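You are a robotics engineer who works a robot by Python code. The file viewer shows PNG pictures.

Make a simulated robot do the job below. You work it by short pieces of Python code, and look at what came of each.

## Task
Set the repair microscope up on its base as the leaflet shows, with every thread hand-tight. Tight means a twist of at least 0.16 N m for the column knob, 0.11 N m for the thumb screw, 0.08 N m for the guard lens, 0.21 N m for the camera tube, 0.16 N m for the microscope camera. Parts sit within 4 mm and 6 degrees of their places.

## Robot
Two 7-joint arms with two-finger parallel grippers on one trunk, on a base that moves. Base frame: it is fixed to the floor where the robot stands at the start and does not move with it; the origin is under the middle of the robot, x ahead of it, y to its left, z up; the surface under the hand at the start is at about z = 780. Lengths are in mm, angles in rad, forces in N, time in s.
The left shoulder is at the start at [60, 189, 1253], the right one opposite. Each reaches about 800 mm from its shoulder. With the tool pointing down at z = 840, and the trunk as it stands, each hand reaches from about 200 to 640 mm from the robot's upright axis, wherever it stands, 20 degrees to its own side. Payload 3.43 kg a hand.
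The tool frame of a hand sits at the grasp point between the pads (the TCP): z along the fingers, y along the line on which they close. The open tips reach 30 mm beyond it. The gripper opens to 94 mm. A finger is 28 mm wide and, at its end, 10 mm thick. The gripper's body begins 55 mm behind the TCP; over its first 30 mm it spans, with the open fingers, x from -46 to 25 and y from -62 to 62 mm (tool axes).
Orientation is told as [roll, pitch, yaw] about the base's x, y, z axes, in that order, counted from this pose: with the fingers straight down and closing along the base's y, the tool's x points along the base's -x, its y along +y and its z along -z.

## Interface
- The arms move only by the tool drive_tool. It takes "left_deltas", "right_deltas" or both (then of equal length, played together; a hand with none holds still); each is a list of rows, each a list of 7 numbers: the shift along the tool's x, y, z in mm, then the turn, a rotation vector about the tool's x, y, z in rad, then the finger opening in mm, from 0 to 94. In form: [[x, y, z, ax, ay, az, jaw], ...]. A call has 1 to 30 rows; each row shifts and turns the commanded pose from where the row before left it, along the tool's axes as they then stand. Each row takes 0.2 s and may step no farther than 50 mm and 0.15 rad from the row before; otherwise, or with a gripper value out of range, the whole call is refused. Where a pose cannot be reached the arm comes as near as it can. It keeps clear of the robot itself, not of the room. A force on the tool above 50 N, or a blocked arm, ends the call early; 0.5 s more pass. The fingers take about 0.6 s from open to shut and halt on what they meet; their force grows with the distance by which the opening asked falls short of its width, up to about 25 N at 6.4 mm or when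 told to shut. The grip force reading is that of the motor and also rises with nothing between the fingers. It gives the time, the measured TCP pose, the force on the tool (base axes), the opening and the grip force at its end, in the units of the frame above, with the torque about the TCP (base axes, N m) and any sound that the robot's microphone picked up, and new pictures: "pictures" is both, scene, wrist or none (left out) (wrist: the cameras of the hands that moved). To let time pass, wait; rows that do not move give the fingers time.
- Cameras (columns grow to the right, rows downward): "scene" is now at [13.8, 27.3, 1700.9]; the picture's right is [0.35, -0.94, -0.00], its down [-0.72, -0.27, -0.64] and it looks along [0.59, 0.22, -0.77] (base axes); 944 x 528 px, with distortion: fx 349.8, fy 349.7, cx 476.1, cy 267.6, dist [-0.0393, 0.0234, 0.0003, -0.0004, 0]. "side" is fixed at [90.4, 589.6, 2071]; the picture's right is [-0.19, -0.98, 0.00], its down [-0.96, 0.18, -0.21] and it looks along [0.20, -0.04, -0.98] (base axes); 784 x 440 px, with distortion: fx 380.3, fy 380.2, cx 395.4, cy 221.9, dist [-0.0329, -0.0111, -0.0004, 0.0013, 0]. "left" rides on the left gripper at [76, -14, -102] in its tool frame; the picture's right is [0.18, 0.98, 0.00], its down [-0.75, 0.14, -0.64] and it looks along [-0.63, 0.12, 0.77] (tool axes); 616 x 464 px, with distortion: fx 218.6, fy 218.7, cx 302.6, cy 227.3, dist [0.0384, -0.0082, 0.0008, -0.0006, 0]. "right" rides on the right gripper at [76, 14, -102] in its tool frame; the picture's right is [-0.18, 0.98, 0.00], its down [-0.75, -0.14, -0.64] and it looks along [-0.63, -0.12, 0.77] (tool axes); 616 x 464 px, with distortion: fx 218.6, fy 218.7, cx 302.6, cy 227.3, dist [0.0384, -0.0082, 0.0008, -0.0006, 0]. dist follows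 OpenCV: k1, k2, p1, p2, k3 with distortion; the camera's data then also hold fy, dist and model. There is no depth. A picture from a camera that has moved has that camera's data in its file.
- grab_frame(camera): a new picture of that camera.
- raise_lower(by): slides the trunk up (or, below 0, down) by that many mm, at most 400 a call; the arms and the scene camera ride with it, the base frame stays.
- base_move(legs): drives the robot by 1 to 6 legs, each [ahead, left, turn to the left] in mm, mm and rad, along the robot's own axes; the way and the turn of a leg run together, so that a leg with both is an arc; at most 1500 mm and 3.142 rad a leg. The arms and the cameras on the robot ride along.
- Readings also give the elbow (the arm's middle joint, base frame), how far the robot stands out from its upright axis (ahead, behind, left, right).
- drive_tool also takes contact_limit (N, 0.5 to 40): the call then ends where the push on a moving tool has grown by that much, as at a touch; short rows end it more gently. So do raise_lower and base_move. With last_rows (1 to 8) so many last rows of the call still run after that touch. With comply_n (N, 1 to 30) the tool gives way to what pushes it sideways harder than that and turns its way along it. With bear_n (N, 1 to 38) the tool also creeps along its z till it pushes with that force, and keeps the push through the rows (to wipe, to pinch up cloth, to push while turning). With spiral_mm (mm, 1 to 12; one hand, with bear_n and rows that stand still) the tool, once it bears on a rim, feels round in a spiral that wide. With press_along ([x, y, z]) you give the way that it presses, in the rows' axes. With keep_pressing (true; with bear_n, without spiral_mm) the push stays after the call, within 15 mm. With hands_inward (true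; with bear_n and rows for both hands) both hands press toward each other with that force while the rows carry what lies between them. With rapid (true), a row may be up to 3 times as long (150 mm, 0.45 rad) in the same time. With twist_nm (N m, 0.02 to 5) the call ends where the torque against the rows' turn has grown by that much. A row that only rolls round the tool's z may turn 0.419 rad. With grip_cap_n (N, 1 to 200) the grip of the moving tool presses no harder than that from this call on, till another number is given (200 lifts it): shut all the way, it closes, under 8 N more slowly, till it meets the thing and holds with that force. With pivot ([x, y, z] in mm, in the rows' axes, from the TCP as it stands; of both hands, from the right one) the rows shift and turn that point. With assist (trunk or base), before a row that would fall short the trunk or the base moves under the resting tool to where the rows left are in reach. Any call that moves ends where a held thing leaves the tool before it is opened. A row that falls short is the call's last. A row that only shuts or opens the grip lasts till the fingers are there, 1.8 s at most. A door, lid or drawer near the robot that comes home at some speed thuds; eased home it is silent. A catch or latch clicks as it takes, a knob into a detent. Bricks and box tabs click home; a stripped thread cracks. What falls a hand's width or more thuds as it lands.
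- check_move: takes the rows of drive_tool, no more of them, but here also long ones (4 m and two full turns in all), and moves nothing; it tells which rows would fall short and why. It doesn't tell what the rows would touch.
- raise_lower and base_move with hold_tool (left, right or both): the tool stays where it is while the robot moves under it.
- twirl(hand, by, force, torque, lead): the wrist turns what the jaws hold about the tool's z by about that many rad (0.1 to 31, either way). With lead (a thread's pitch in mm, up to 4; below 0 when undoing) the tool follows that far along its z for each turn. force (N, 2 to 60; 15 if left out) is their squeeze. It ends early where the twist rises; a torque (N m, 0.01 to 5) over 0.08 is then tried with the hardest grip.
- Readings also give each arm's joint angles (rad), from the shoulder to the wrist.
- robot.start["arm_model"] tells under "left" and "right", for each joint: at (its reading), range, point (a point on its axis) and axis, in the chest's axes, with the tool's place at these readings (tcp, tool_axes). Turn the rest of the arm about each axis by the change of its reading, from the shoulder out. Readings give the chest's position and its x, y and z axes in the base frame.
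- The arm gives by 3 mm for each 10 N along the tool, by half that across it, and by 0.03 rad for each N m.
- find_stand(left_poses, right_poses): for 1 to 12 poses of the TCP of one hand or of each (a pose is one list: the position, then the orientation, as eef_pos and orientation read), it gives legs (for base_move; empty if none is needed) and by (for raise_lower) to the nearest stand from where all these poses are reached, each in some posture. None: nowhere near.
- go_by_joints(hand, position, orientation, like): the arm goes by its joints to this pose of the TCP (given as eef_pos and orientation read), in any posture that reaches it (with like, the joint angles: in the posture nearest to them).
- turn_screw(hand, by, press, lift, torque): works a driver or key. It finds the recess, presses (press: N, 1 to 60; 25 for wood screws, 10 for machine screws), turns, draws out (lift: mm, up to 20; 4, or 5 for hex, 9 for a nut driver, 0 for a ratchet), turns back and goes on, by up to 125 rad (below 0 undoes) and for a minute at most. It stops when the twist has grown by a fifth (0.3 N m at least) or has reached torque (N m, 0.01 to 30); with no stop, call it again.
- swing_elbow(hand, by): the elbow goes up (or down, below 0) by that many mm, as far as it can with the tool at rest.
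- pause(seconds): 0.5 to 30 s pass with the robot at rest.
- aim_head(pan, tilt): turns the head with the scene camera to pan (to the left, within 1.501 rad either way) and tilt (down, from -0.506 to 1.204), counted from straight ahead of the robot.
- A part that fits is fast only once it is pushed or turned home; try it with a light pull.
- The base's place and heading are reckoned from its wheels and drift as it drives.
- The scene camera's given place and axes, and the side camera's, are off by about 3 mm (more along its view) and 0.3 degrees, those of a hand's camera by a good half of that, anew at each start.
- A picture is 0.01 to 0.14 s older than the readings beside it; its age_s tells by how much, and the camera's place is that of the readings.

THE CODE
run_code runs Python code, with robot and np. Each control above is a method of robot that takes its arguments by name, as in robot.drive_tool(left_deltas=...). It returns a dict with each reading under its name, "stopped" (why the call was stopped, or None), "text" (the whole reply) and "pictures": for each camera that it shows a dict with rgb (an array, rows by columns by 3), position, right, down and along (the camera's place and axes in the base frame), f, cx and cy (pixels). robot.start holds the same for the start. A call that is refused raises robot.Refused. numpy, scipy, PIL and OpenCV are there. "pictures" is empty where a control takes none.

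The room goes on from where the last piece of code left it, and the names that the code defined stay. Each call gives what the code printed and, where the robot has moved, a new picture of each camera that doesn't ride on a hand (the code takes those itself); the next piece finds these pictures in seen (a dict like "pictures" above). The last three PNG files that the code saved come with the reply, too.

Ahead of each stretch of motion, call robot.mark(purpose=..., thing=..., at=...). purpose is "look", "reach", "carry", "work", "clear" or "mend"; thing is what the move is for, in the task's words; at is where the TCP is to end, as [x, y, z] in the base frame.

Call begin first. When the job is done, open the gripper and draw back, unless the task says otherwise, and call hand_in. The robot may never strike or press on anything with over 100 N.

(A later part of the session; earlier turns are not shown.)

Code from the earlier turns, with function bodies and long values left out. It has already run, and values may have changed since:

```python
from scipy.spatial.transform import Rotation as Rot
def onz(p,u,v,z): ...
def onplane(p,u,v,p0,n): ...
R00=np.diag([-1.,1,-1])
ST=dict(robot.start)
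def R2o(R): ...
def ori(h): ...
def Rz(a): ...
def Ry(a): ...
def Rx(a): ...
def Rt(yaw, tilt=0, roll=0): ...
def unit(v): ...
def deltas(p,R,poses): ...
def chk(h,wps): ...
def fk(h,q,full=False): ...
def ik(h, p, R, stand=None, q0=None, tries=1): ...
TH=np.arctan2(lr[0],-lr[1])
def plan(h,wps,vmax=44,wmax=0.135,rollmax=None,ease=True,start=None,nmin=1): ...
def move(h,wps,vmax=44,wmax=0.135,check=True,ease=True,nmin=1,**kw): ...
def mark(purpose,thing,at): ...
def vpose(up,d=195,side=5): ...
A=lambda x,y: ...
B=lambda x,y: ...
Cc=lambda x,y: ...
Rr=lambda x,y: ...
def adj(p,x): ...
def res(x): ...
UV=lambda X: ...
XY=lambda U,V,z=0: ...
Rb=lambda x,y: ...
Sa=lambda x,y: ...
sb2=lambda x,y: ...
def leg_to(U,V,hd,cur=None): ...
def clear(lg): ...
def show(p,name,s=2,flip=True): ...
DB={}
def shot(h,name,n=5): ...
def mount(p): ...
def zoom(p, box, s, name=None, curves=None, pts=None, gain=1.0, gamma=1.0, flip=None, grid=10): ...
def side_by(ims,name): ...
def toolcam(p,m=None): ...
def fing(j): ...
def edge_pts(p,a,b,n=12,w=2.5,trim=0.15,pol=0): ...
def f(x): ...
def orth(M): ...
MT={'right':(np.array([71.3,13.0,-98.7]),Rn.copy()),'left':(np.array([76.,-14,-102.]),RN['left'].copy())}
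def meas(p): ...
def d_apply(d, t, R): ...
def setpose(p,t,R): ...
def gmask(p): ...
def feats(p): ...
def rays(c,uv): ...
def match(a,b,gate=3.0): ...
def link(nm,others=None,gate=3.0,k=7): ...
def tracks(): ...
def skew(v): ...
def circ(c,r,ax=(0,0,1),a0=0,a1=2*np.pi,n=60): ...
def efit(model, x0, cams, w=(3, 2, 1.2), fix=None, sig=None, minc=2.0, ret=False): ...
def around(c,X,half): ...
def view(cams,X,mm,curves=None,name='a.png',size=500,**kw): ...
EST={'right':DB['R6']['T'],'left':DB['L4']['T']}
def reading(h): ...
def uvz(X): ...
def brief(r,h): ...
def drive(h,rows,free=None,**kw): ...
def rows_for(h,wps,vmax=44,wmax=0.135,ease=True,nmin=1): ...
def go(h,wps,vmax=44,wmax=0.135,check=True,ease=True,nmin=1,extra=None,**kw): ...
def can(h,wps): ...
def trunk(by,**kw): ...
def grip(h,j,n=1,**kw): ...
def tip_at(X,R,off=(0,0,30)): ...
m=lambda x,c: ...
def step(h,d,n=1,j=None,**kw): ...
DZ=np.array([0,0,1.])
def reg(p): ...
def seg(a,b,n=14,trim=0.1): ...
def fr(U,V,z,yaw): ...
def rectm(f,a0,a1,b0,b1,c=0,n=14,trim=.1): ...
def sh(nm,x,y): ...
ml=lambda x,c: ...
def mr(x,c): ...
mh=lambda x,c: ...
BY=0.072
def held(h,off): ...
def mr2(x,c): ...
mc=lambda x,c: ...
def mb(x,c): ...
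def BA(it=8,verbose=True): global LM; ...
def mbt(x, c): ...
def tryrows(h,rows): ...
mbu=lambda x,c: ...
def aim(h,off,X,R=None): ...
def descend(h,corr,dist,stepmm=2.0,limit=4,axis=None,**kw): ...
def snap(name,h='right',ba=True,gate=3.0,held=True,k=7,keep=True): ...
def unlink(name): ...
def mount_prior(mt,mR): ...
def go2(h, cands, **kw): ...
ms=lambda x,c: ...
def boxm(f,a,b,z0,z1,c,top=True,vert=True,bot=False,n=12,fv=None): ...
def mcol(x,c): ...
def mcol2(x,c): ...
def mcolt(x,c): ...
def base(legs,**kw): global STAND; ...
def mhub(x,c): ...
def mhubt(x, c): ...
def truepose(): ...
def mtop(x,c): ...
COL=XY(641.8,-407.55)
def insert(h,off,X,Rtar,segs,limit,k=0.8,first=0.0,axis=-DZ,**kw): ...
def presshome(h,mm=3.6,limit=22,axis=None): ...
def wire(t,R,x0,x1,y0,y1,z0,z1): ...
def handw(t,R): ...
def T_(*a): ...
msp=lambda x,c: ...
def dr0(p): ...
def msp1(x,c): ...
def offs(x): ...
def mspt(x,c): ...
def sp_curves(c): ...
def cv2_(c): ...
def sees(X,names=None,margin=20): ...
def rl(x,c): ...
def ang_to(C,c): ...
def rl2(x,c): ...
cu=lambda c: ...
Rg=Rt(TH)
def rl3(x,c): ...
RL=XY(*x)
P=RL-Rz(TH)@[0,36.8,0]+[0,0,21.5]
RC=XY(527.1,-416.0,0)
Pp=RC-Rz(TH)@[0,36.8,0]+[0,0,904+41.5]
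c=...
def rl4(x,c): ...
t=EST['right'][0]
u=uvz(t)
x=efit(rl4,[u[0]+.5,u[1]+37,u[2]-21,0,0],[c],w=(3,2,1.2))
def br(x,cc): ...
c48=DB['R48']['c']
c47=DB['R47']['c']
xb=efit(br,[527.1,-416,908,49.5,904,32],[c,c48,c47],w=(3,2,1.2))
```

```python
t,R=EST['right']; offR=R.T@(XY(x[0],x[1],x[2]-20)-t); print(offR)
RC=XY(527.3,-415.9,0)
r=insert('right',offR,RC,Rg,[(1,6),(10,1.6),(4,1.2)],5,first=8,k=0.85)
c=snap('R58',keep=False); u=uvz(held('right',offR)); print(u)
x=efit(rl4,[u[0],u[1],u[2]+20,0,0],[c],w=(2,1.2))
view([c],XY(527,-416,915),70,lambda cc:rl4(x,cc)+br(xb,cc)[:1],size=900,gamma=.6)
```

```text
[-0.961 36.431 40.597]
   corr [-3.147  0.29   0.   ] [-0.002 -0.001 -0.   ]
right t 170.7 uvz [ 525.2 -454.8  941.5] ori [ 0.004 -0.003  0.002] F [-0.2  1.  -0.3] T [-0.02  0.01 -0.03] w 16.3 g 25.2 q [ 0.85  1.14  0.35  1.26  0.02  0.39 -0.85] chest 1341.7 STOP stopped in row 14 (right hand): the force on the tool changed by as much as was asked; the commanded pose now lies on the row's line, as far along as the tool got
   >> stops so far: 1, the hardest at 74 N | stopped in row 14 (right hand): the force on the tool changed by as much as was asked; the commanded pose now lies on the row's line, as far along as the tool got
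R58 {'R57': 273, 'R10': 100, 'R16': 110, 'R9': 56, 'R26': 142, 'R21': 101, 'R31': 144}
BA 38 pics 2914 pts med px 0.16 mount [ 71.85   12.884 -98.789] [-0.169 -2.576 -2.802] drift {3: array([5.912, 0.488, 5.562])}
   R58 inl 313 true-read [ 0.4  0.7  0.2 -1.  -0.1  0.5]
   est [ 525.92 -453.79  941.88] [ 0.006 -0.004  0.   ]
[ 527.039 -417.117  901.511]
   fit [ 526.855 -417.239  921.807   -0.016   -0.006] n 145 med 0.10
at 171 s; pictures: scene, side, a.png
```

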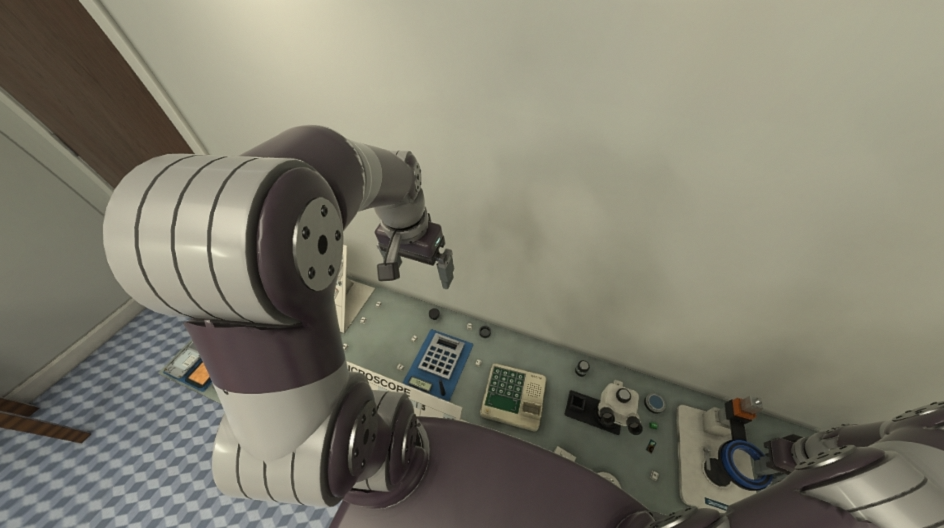

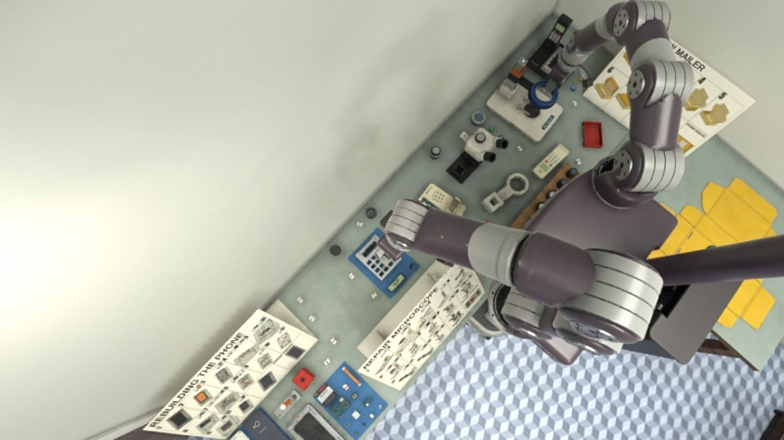

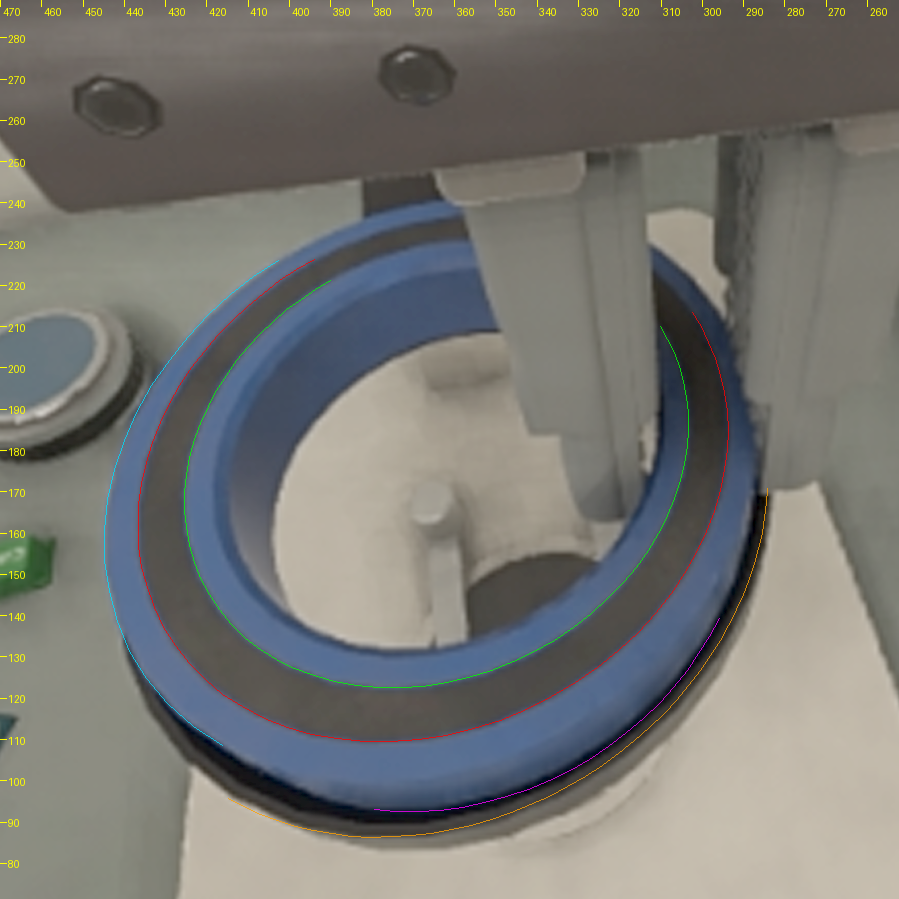

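```python
mark('work','ring light',EST['right'][0])
j=6; d=EST['right'][1].T@(-DZ)
r=drive('right',[[*(d*2.0),0,0,0,j]]*2+[[0,0,0,0,0,0,j]]*2,contact_limit=14)
print([l for l in r['text'].split('\n') if 'sound' in l or 'mean' in l or 'hear' in l])
c=snap('R59',keep=False); u=uvz(held('right',offR)); print(u)
x=efit(rl4,[u[0],u[1],u[2]+20,0,0],[c],w=(2,1.2))
view([c],XY(527,-416,915),70,lambda cc:rl4(x,cc)+br(xb,cc)[:1],size=900,gamma=.6)
```

```text
right t 171.7 uvz [ 526.1 -453.   939.8] ori [ 0.001 -0.001  0.003] F [0.7 1.  5.6] T [ 0.11 -0.08 -0.01] w 16.3 g 25.0 q [ 0.84  1.15  0.35  1.25  0.01  0.39 -0.84] chest 1342.5 
   >> stops so far: 1, the hardest at 74 N
   read-pred [0.1 0.8 1.9] [-5.  3.  3.]
['left_mean force: [-0.24, 0.23, -0.19]', 'right_mean force: [-0.8, 0.39, 6.45]']
R59 {'R57': 267, 'R10': 115, 'R16': 109, 'R9': 61, 'R26': 136, 'R21': 114, 'R15': 53}
BA 38 pics 2907 pts med px 0.16 mount [ 71.833  12.876 -98.8  ] [-0.24  -2.466 -2.772] drift {3: array([6.028, 0.398, 5.682])}
   R59 inl 301 true-read [ 0.5  0.1  0.1 -0.9  1.1  0.7]
   est [ 526.46 -453.11  940.63] [ 0.003 -0.001  0.002]
[ 527.384 -416.55   900.146]
   fit [ 527.254 -416.624  920.587   -0.023   -0.005] n 154 med 0.10
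at 172 s; pictures: scene, side, a.png
```

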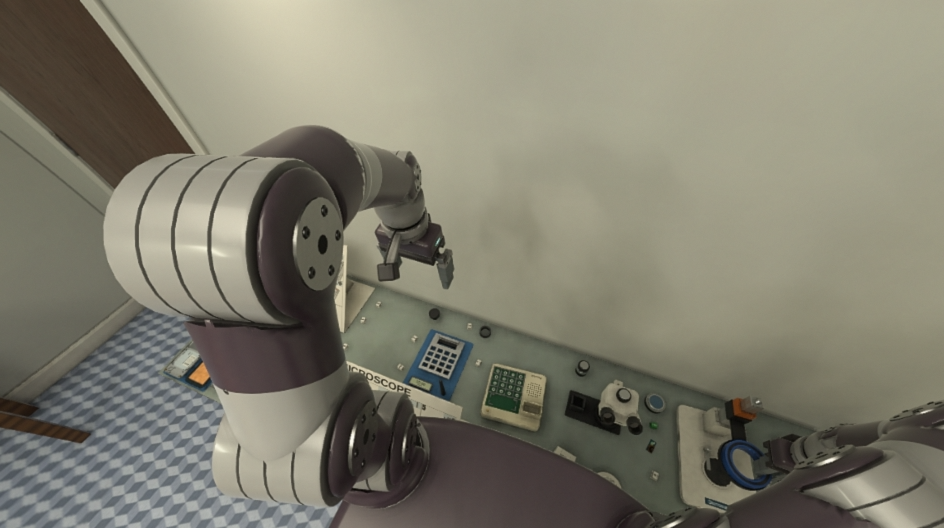

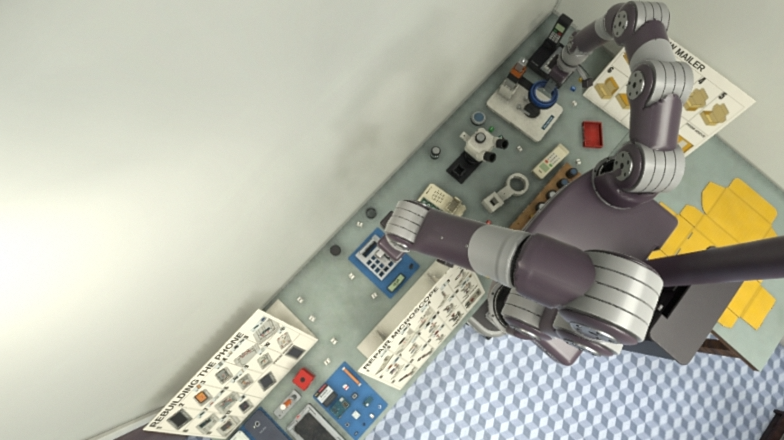

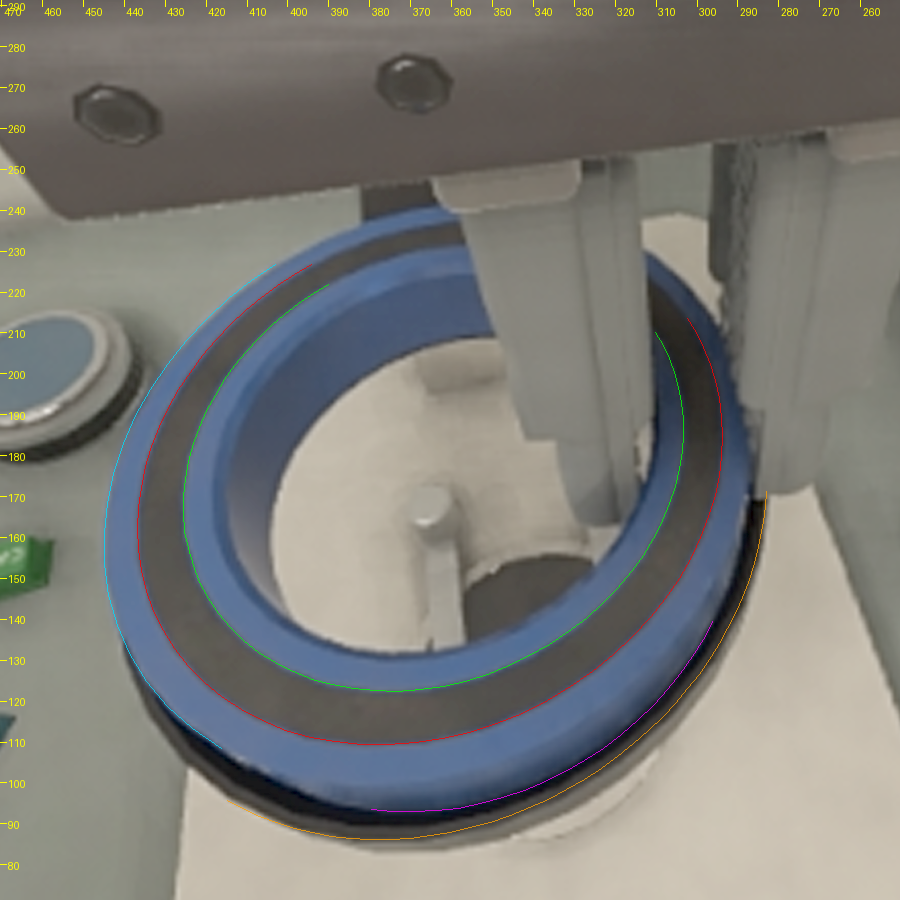

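```python
X=XY(398,-100,805); s=sees(X); print(s)
def arm(x,c,full=False):
    # x: U,V,ztop,yaw(block->back), L(ring dist), ro, ri, zring, beam half width, zbeam
    f=fr(x[0],x[1],x[2],x[3]); cu=rectm(f,-25,25,-25,25,0)+rectm(f,-12.4,12.4,-12.4,12.4,0)
    C=f(-x[4],0,x[7]-x[2]); a=x[3]
    cu+=[circ(C,x[5],a0=a+.7,a1=a+2*np.pi-.7),circ(C,x[6])]
    cu+=[seg(f(-30,s_*x[8],x[9]-x[2]),f(-75,s_*x[8],x[9]-x[2])) for s_ in(-1,1)]
    return cu
x0=[408,-50,817,1.369,115,38,28,802,16,802]
cams=[DB[n]['c'] for n in ['R55','R17','R18']]
view(cams,X,105,lambda c:arm(x0,c),size=620)
```

```text
[(262, 'R17', 275, 213), (264, 'R55', 151, 228), (368, 'R4', 250, 70), (443, 'L0', 307, 76), (453, 'R0', 488, 103), (541, 'L3', 249, 78)]
at 172 s; pictures: a.png
```

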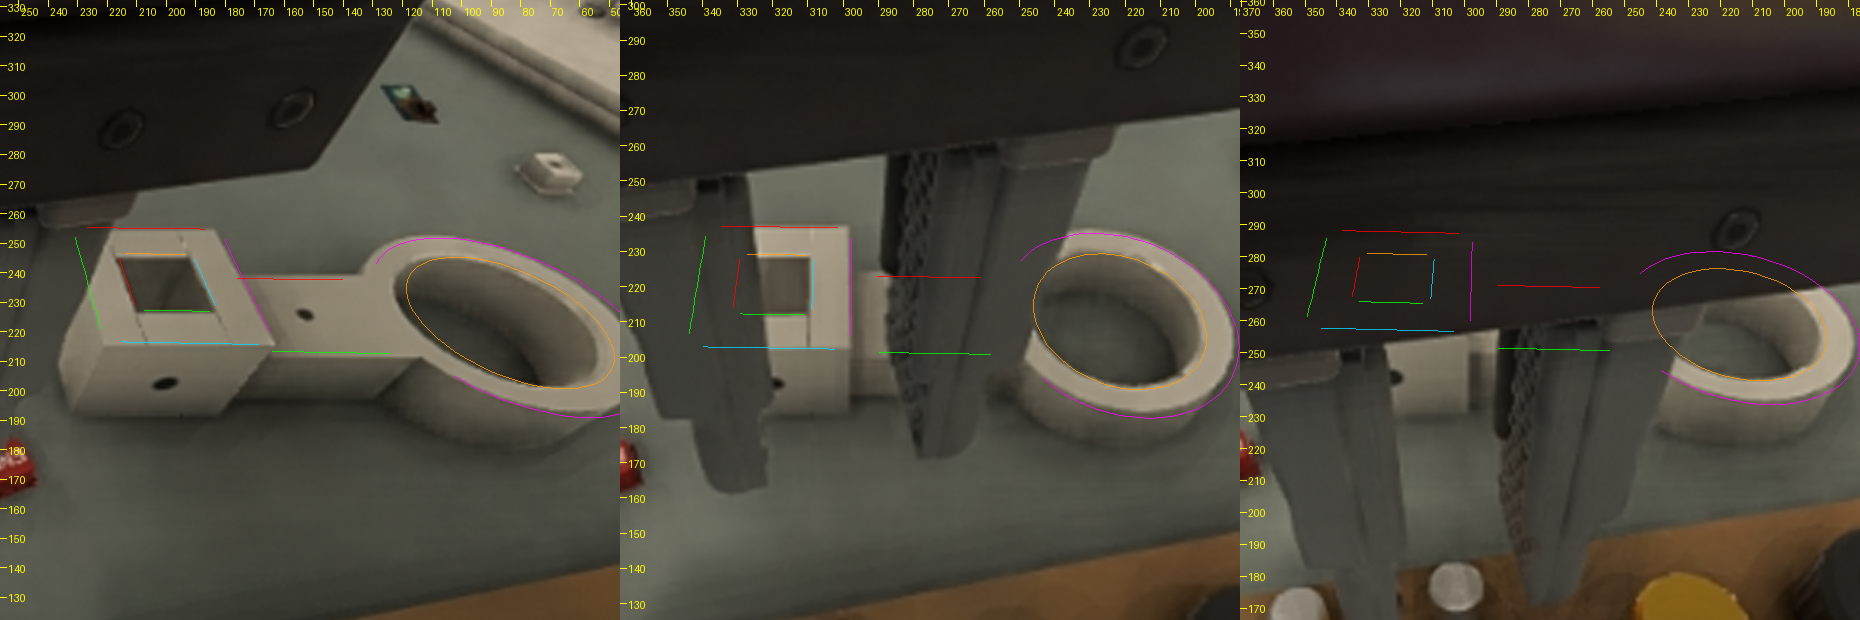

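```python
c55,c17,c4_=DB['R55']['c'],DB['R17']['c'],DB['R4']['c']
def arm2(x,c):
    cu=arm(x,c)
    if c is c55: return [cu[i] for i in (0,2,3,4,5,6,7,8,9,10,11)]
    if c is c17:
        f=fr(x[0],x[1],x[2],x[3]); C=f(-x[4],0,x[7]-x[2]); a=x[3]
        return [cu[3],cu[7],seg(f(-25,25),f(-2,25)),seg(f(-25,-25),f(0,-25)),circ(C,x[5],a0=a+1.3,a1=a+2*np.pi-1.3),circ(C,x[6],a0=a+.8,a1=a+2*np.pi-.8)]
    return cu
cams=[c55,c17,c4_]
xf=efit(arm2,[408,-50,817,1.369,115,37,28,805,17,805],cams,w=(2.5,1.5,1.2))
view(cams,X,105,lambda c:arm(xf,c),size=620)
f=fr(*xf[:4])
# side hole and thumb hole
H1=onplane(c55,202.0,202.5,f(0,25,0),Rz(TH+xf[3])@[0,1,0]); H2=onz(c55,154.3,226.2,xf[9])
for H in (H1,H2): print(Rz(TH+xf[3]).T@(H-f(0,0,0)))
zoom(c55,(135,185,235,245),12,'b.png',pts=[(202.0,202.5),(154.3,226.2)],curves=[circ(f(0,25,-20),4,Rz(TH+xf[3])@[0,1,0]),circ(f(-53,0,xf[9]-xf[2]),3)])
```

```text
fit [407.586 -48.923 816.96    1.396 114.801  38.142  28.085 800.739  18.124 801.222] n 657 med 0.20
[  1.219  25.    -20.375]
[-51.71   -0.142 -15.738]
at 172 s; pictures: a.png, b.png
```

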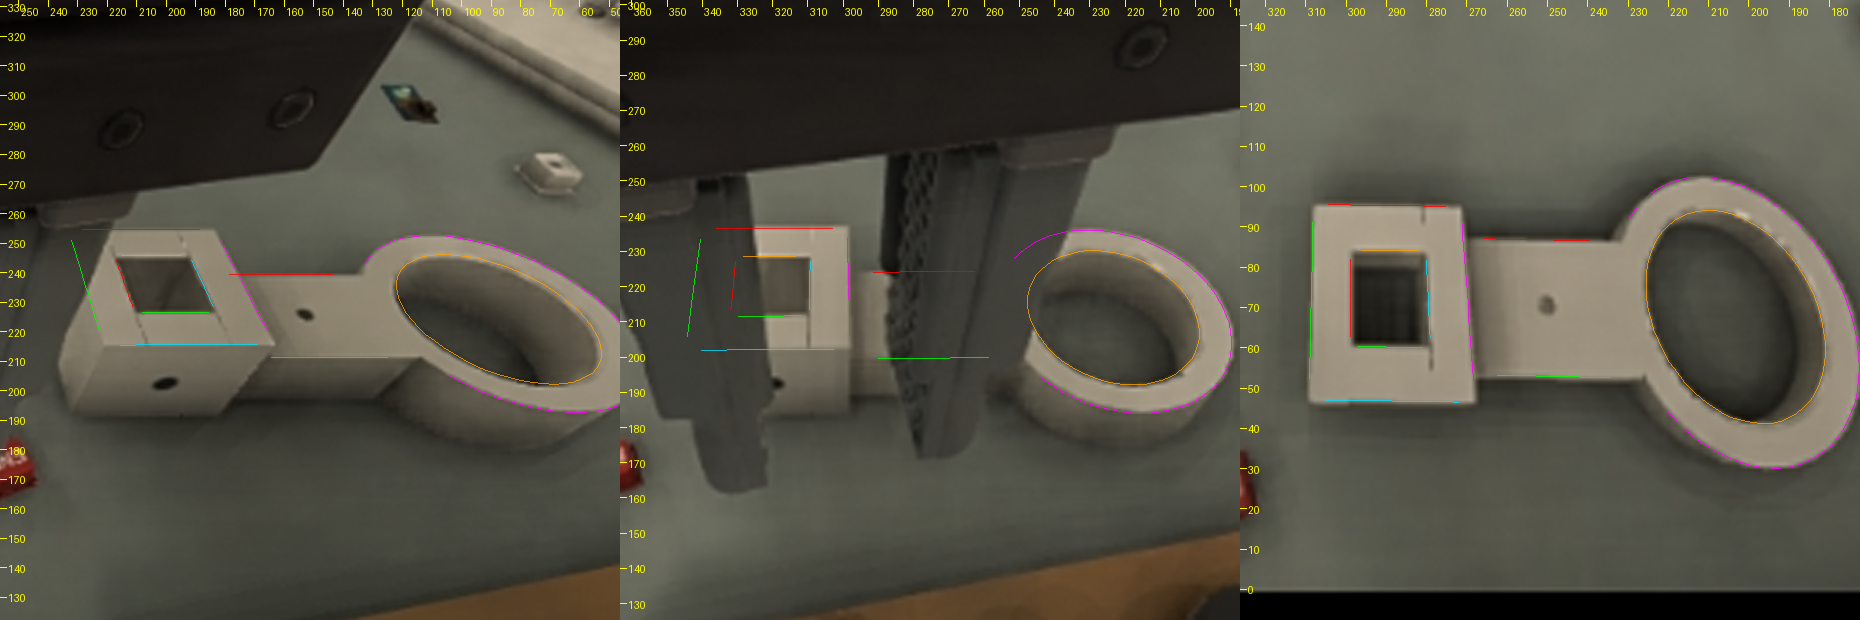

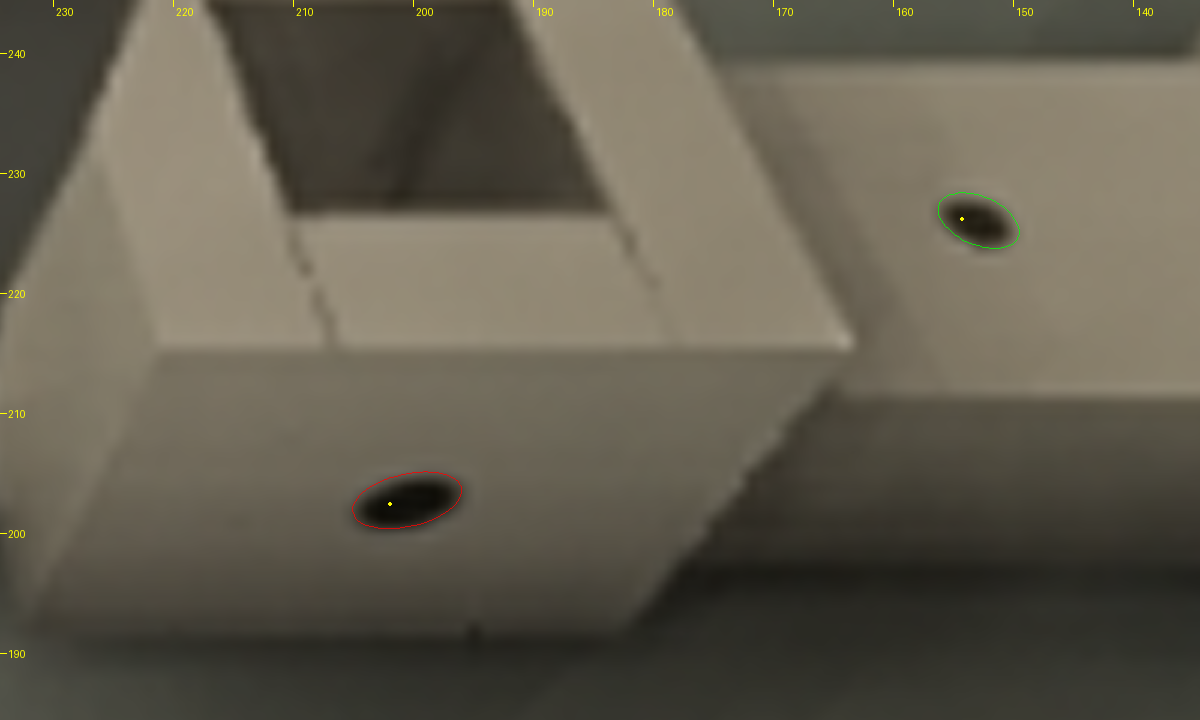

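```python
t0=EST['right'][0]
mark('clear','ring light',t0+[0,0,50])
r=drive('right',[[*(-d*3.5),0,0,0,6],[0,0,0,0,0,0,30]])
Rg=Rt(TH+xf[3]); P=f(-8,0,18.5)
mark('reach','focus arm',P)
r=go('right',[(t0+[0,0,45],Rt(TH),32),(XY(480,-380,1010),Rt(TH+.35),50),(XY(410,-170,975),Rt(TH+1.1),66),(P+[0,0,50],Rg,66)])
c=snap('R60',held=False); show(DB['R60'],'a.png',2.5)
```

```text
right t 172.6 uvz [ 526.8 -453.1  939.8] ori [0.003 0.004 0.003] F [-0.   0.8  0.1] T [-0.01 -0.01 -0.03] w 30.2 g 0.1 q [ 0.84  1.14  0.35  1.25  0.    0.39 -0.83] chest 1341.2 
   >> stops so far: 1, the hardest at 74 N
   read-pred [ 0.3  0.  -4.3] [-0.  5.  1.]
right t 176.3 uvz [402.7 -56.5 882.3] ori [-0.004  0.004  1.394] F [ 0.9  0.7 -0.2] T [-0.05  0.03 -0.01] w 65.3 g 0.0 q [-0.38  0.64  1.44  1.29  0.02 -0.22 -1.02] chest 1337.8 
   >> stops so far: 1, the hardest at 74 N
   read-pred [-3.5  0.3 -3.2] [-5. -3. -2.]
R60 {'R17': 0, 'R18': 1, 'R20': 0, 'R27': 1, 'R19': 2, 'R55': 1, 'R4': 13}
BA 38 pics 2829 pts med px 0.15 mount [ 71.845  12.873 -98.854] [-0.177 -2.208 -2.815] drift {3: array([6.137, 0.438, 5.358])}
   R60 inl 5 true-read [ 0.8  0.   0.2  0.8  0.1 -0.5]
   est [404.17 -55.79 882.36] [-0.004  0.004  1.393]
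at 176 s; pictures: scene, side, a.png
```

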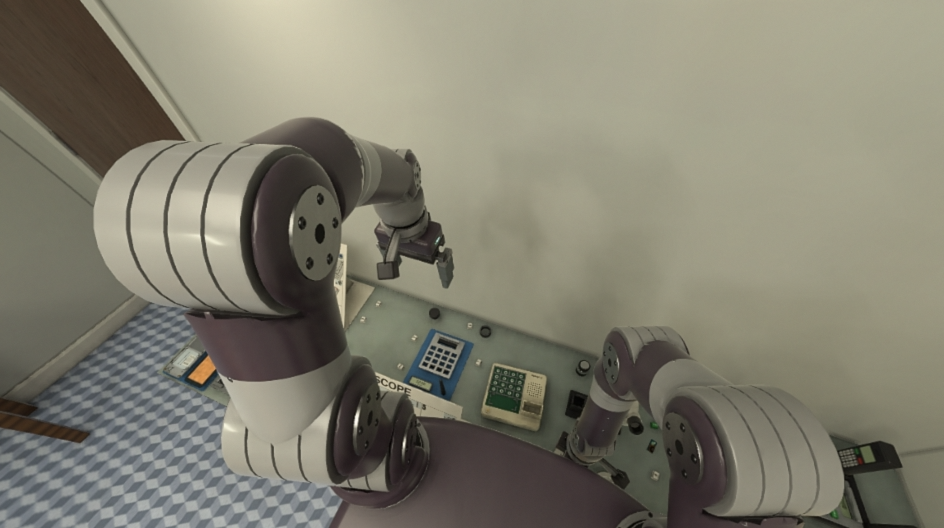

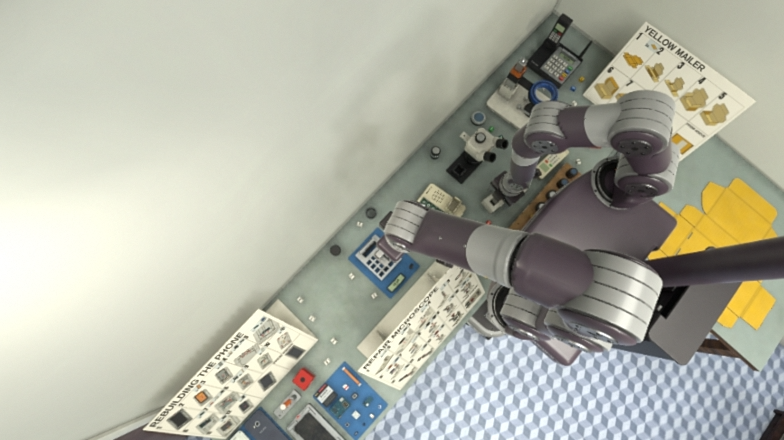

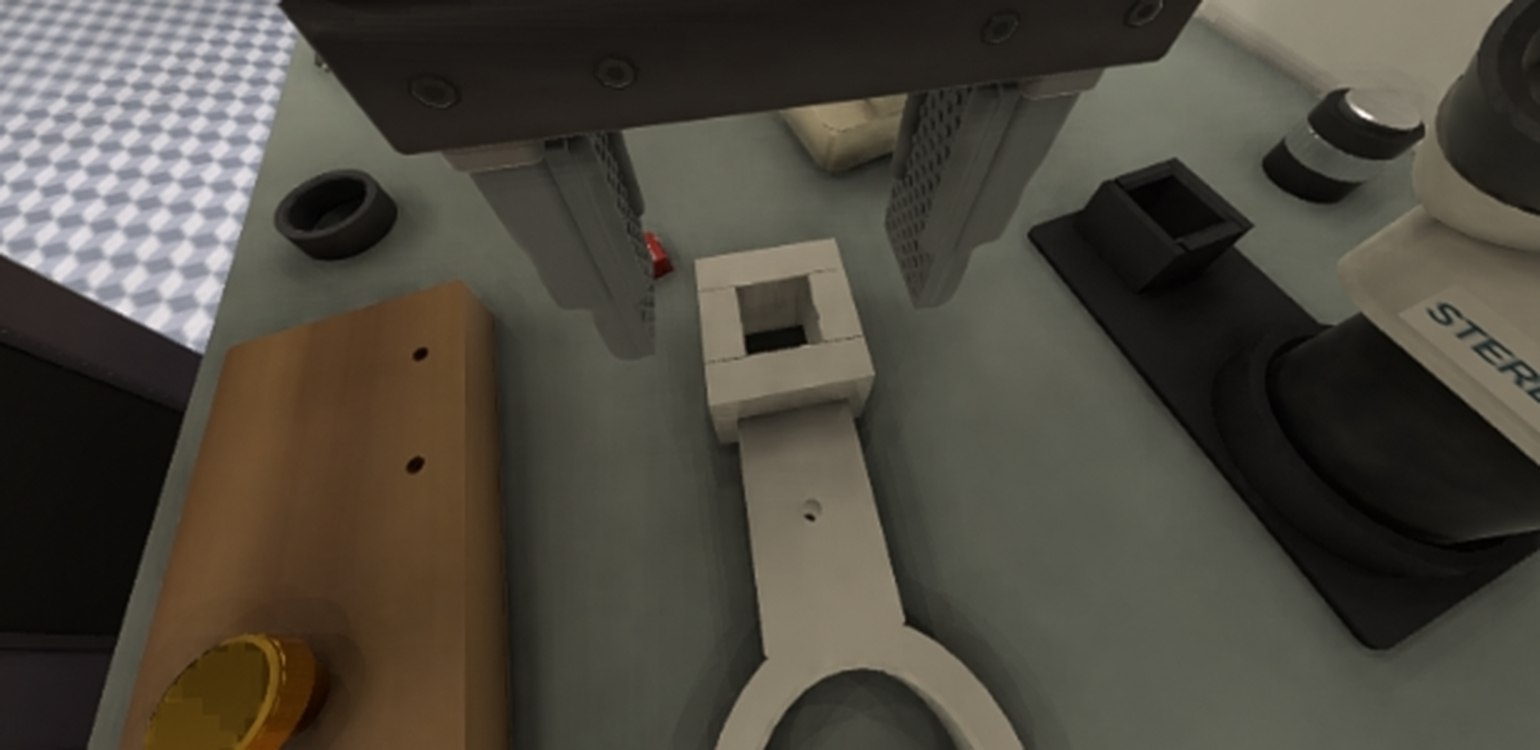

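```python
unlink('R60')
def arm3(x,c):
    f=fr(x[0],x[1],x[2],x[3]); cu=rectm(f,-25,25,-25,25,0)+rectm(f,-12.4,12.4,-12.4,12.4,0)
    C=f(-115,0,-16); a=x[3]
    cu+=[circ(C,38,a0=a+.55,a1=a+.95,n=12),circ(C,38,a0=a-.95,a1=a-.55,n=12),circ(C,28,a0=a-.9,a1=a+.9,n=30)]
    cu+=[seg(f(-30,s_*18,-16),f(-78,s_*18,-16)) for s_ in(-1,1)]
    return cu
x=efit(arm3,xf[:4],[c],w=(3,2,1.2),fix=[2])
f=fr(*x); Rg=Rt(TH+x[3]); P=f(-8,0,18.5)
r=go('right',[(P+[0,0,20],Rg,66)],vmax=25)
r=insert('right',[0,0,0],P,Rg,[(4,5)],5)
c=snap('R61',ba=False); x2=efit(arm3,x,[c],w=(2.5,1.5,1.2)); t,R=EST['right']; print(R.T@(XY(*x2[:3])-t), x2[3]+TH-R2o(R)[2])
show(DB['R61'],'a.png',2.5)
```

```text
fit [406.683 -47.889 816.96    1.395] n 191 med 0.19
right t 177.2 uvz [407.  -56.7 854.3] ori [ 0.006 -0.004  1.392] F [ 1.6  0.5 -0.4] T [0.   0.02 0.03] w 65.3 g 0.0 q [-0.36  0.77  1.42  1.18 -0.02 -0.23 -1.  ] chest 1337.8 
   >> stops so far: 1, the hardest at 74 N
   read-pred [ 1.7 -1.  -1.2] [ 5.  5. -3.]
   corr [-0.421  0.244  0.   ] [-0.    -0.002  0.001]
right t 178.8 uvz [407.3 -55.5 834.1] ori [ 0.006 -0.004  1.394] F [ 0.8  0.5 -0.3] T [-0.02  0.02 -0.01] w 65.3 g 0.1 q [-0.37  0.87  1.4   1.1  -0.01 -0.23 -1.  ] chest 1337.8 
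   >> stops so far: 1, the hardest at 74 N
   read-pred [ 1.9  0.3 -1.1] [ 5.  5. -1.]
   est [405.84 -55.73 834.9 ] [ 0.002 -0.001  1.395]
   fit [405.815 -47.696 816.872   1.396] n 182 med 0.19
[-7.886  1.408 18.04 ] 0.0015882518102143806
at 179 s; pictures: scene, side, a.png
```

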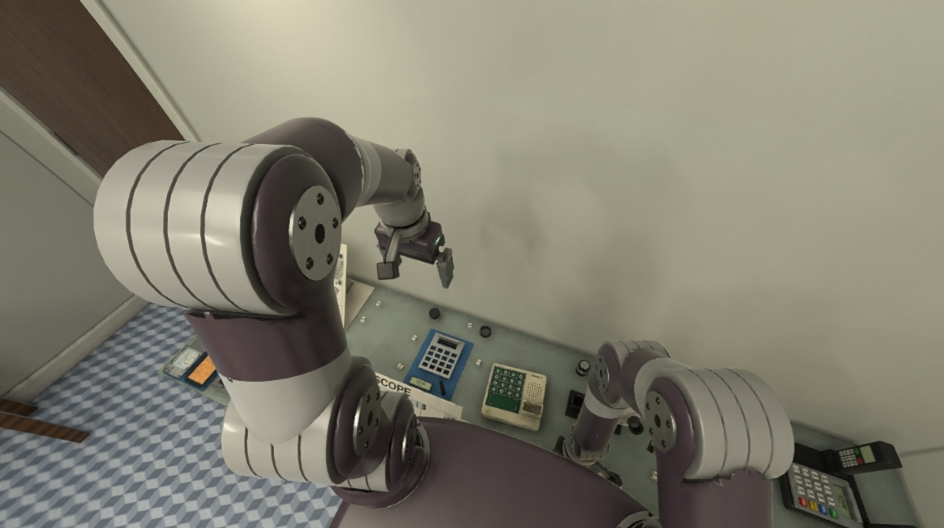

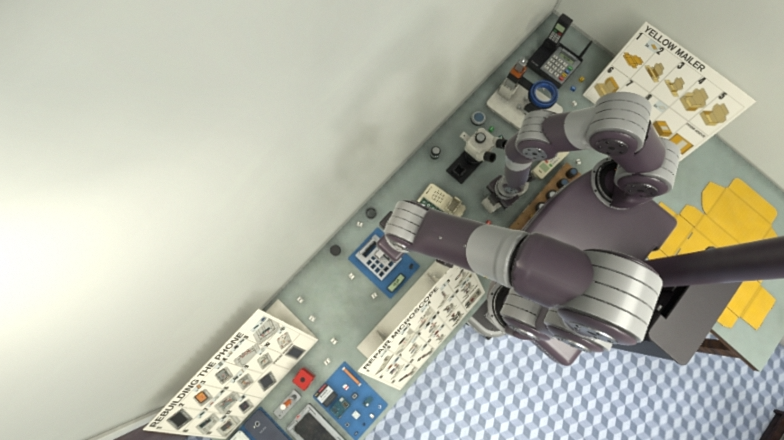

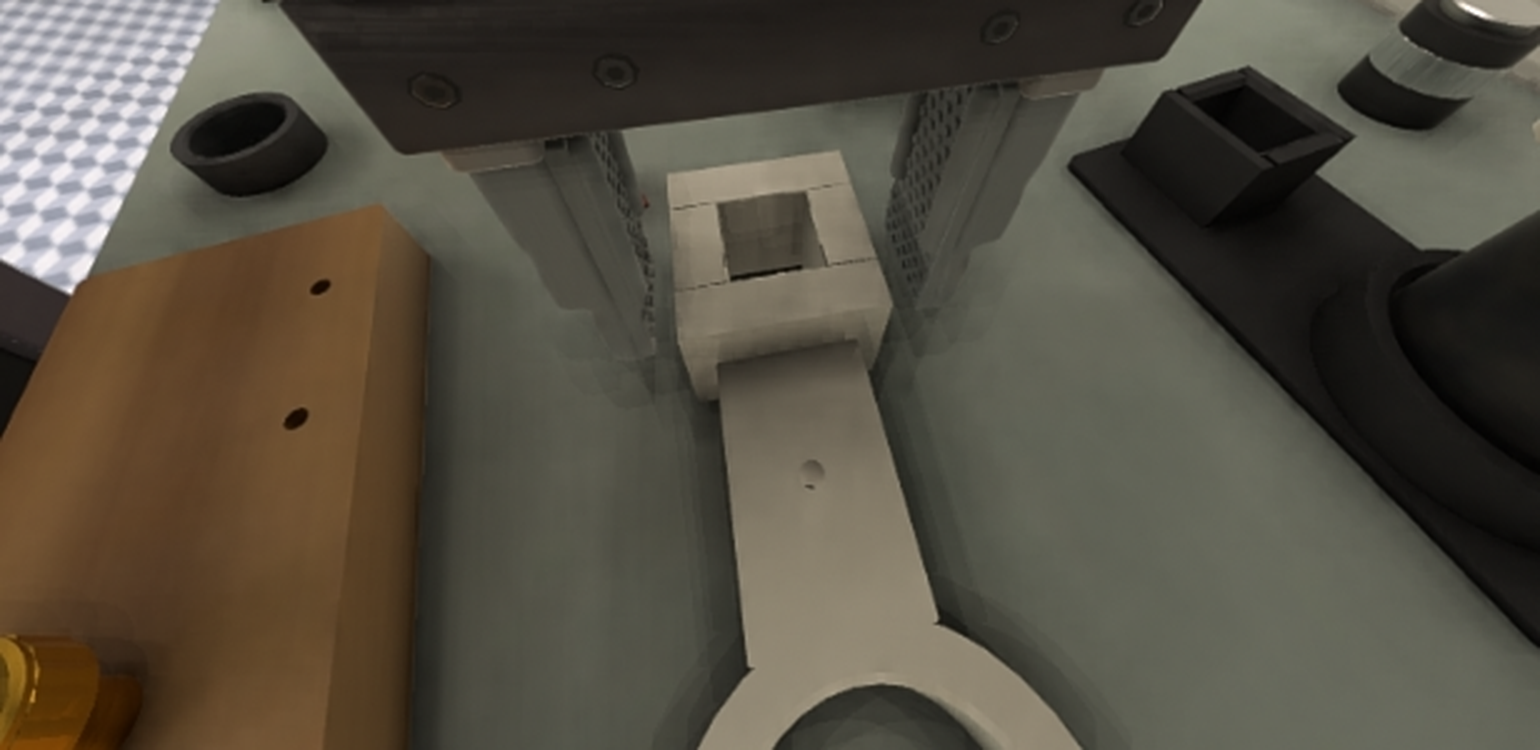

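```python
r=drive('right',[[0,0.7,0,0,0,0,38]])
Pp=COL+Rz(TH+BY)@[-8,0,0]+[0,0,989+18]
mark('carry','focus arm',Pp)
t=EST['right'][0]
r=go('right',[(t+XY(0,-3,70),None,38)],vmax=35)
c=snap('R62',ba=False)
tc=toolcam(DB['R62'],MT['right'])
def armT(x,c):
    Rm=Rot.from_rotvec(x[3:6]).as_matrix()@R00; f=lambda a,b,cc=0: np.array(x[:3])+Rm@np.array([a,b,cc],float)
    cu=rectm(f,-25,25,-25,25,0)+rectm(f,-12.4,12.4,-12.4,12.4,0)
    cu=[cu[1],cu[3]]+cu[4:]
    ring=lambda r,a0,a1,n:np.array([f(-115+r*np.cos(a),r*np.sin(a),-16) for a in np.linspace(a0,a1,n)])
    cu+=[ring(38,.55,.95,12),ring(38,-.95,-.55,12),ring(28,-.8,.8,30)]
    cu+=[seg(f(-30,s_*18,-16),f(-78,s_*18,-16)) for s_ in(-1,1)]
    cu+=[seg(f(-24,s_*25),f(-10,s_*25),8) for s_ in(-1,1)]
    return cu
xa=efit(armT,[-7.9,0,18,0,0,0],[tc],w=(4,2.5,1.2))
zoom(tc,(170,0,400,260),4,'a.png',curves=armT(xa,tc))
```

```text
right t 179.6 uvz [405.4 -57.9 835.5] ori [ 0.004 -0.003  1.401] F [ 0.1  0.3 -0.9] T [-0.03 -0.01 -0.01] w 49.8 g 25.3 q [-0.37  0.87  1.4   1.1  -0.01 -0.23 -1.  ] chest 1337.8 
   >> stops so far: 1, the hardest at 74 N
   read-pred [ 0.2 -2.3  0.6] [2. 2. 6.]
right t 180.9 uvz [405.9 -59.9 903.7] ori [ 0.004 -0.005  1.404] F [ 0.2  0.2 -3.2] T [ 0.15 -0.01  0.  ] w 49.8 g 25.4 q [-0.35  0.54  1.43  1.38 -0.03 -0.22 -1.01] chest 1337.8 
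   >> stops so far: 1, the hardest at 74 N
   read-pred [ 0.7 -0.7 -1.4] [4. 1. 8.]
   est [405.54 -59.55 904.38] [ 0.003 -0.003  1.4  ]
   fit [-8.083 -0.003 18.09  -0.    -0.041  0.001] n 163 med 0.20
at 181 s; pictures: scene, side, a.png
```

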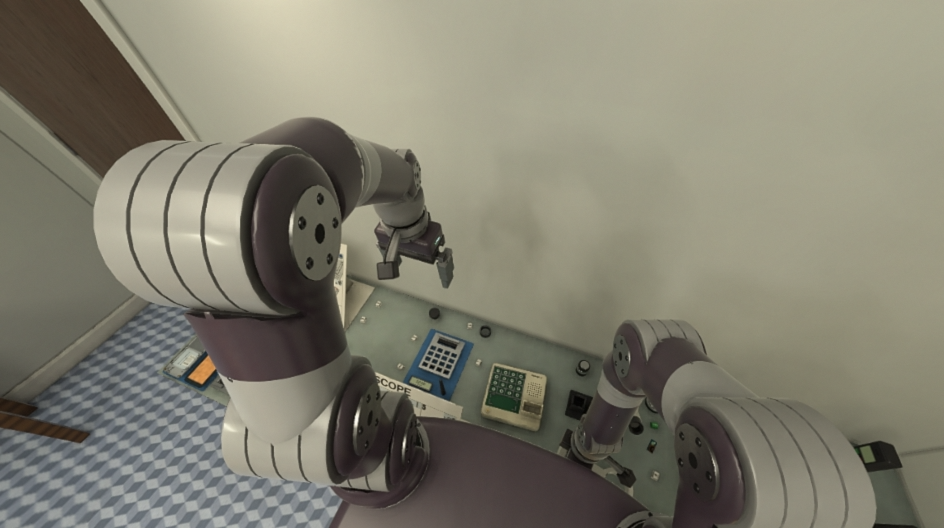

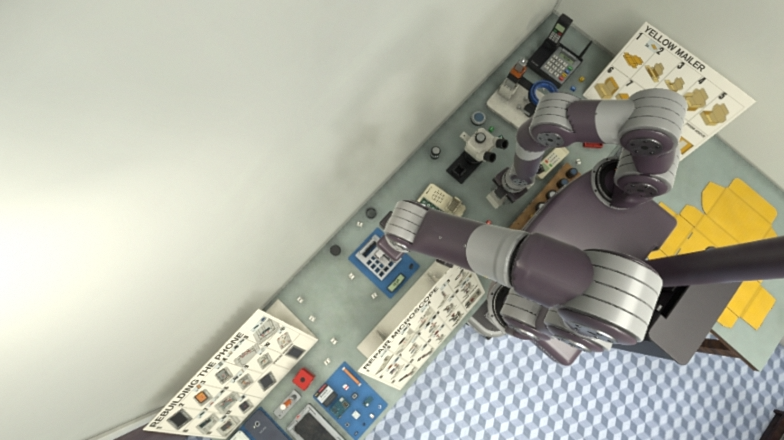

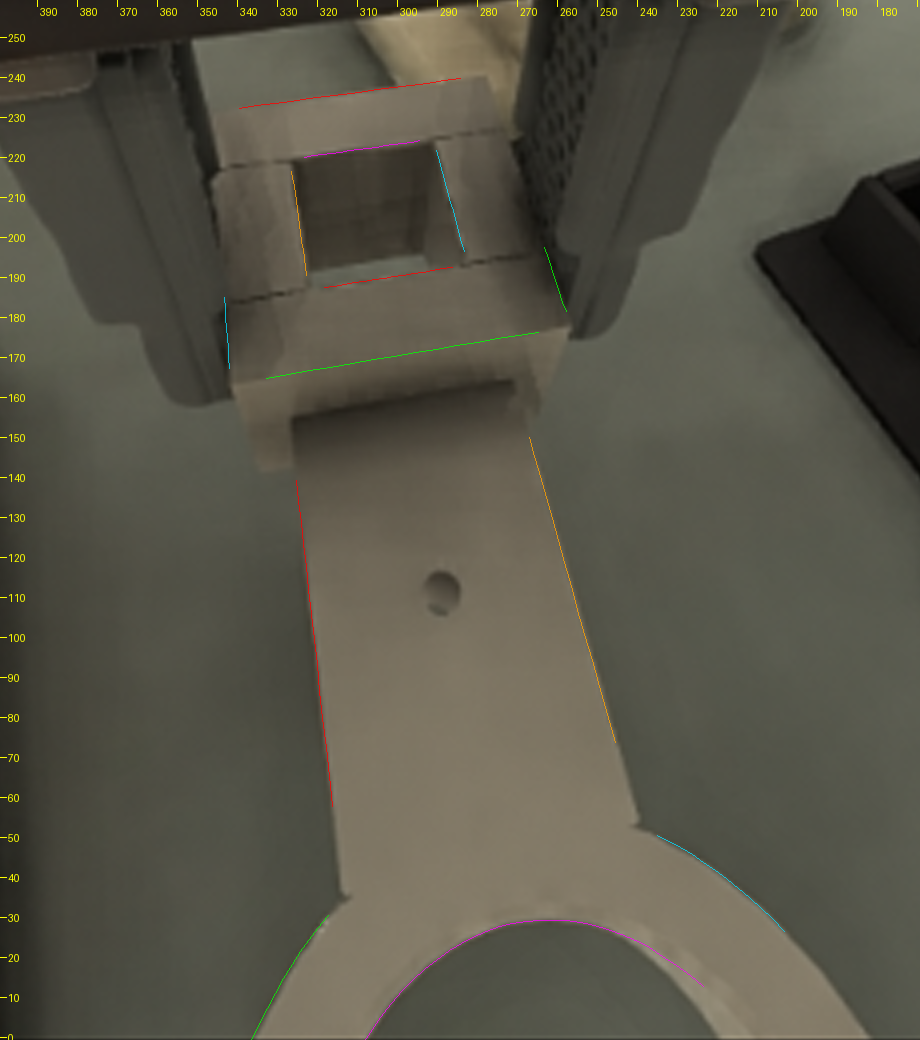

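```python
def objpose(x):
    Rm=Rot.from_rotvec(x[3:6]).as_matrix()@R00; return np.array(x[:3]),Rm
def armtarget(x,zb):
    o,Rm=objpose(x); off=o+Rm@[0,0,-40]; Rh=Rz(TH+BY)@Rm.T; return off,Rh,COL+[0,0,zb]-Rh@off
off,Rh,Ph=armtarget(xa,1010); print(uvz(Ph),R2o(Rh)-[0,0,TH])
r=go2('right',[[(XY(410,-95,1005),Rt(TH+1.2),38),(XY(490,-290,1075),Rt(TH+.45,0.0),38),(Ph+XY(-20,15,10),Rh,38),(Ph,Rh,38)]],vmax=38)
c=snap('R63'); tc=toolcam(DB['R63'],MT['right'])
xa=efit(armT,xa,[tc],w=(4,2.5,1.2))
off,Rh,Ph=armtarget(xa,1010); print(uvz(held('right',off)))
show(DB['R63'],'a.png',2.5)
```

```text
[ 634.479 -408.082 1068.403] [-0.     0.041  0.073]
right t 185.2 uvz [ 634.2 -408.4 1070.4] ori [-0.008  0.036  0.071] F [ 0.6  0.  -3.7] T [ 0.03 -0.11 -0.04] w 49.8 g 24.8 q [ 0.61  1.07  0.01  1.36 -0.04  0.72 -0.63] chest 1342.1 
   >> stops so far: 1, the hardest at 74 N
   read-pred [-0.3 -0.3  2. ] [-7. -5. -2.]
R63 {'R39': 230, 'R35': 235, 'R45': 218, 'R48': 212, 'R51': 91, 'R52': 65, 'R31': 139}
BA 38 pics 2864 pts med px 0.16 mount [ 71.836  12.881 -98.793] [-0.2   -2.459 -2.798] drift {3: array([5.902, 0.459, 5.603])}
   R63 inl 264 true-read [ 0.2  0.3  0.4 -0.3 -0.1 -0.4]
   est [ 634.43 -408.43 1071.18] [-0.007  0.036  0.072]
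   fit [-7.421  0.071 18.293  0.013 -0.114  0.002] n 158 med 0.21
[ 644.371 -408.543 1012.768]
at 185 s; pictures: scene, side, a.png
```

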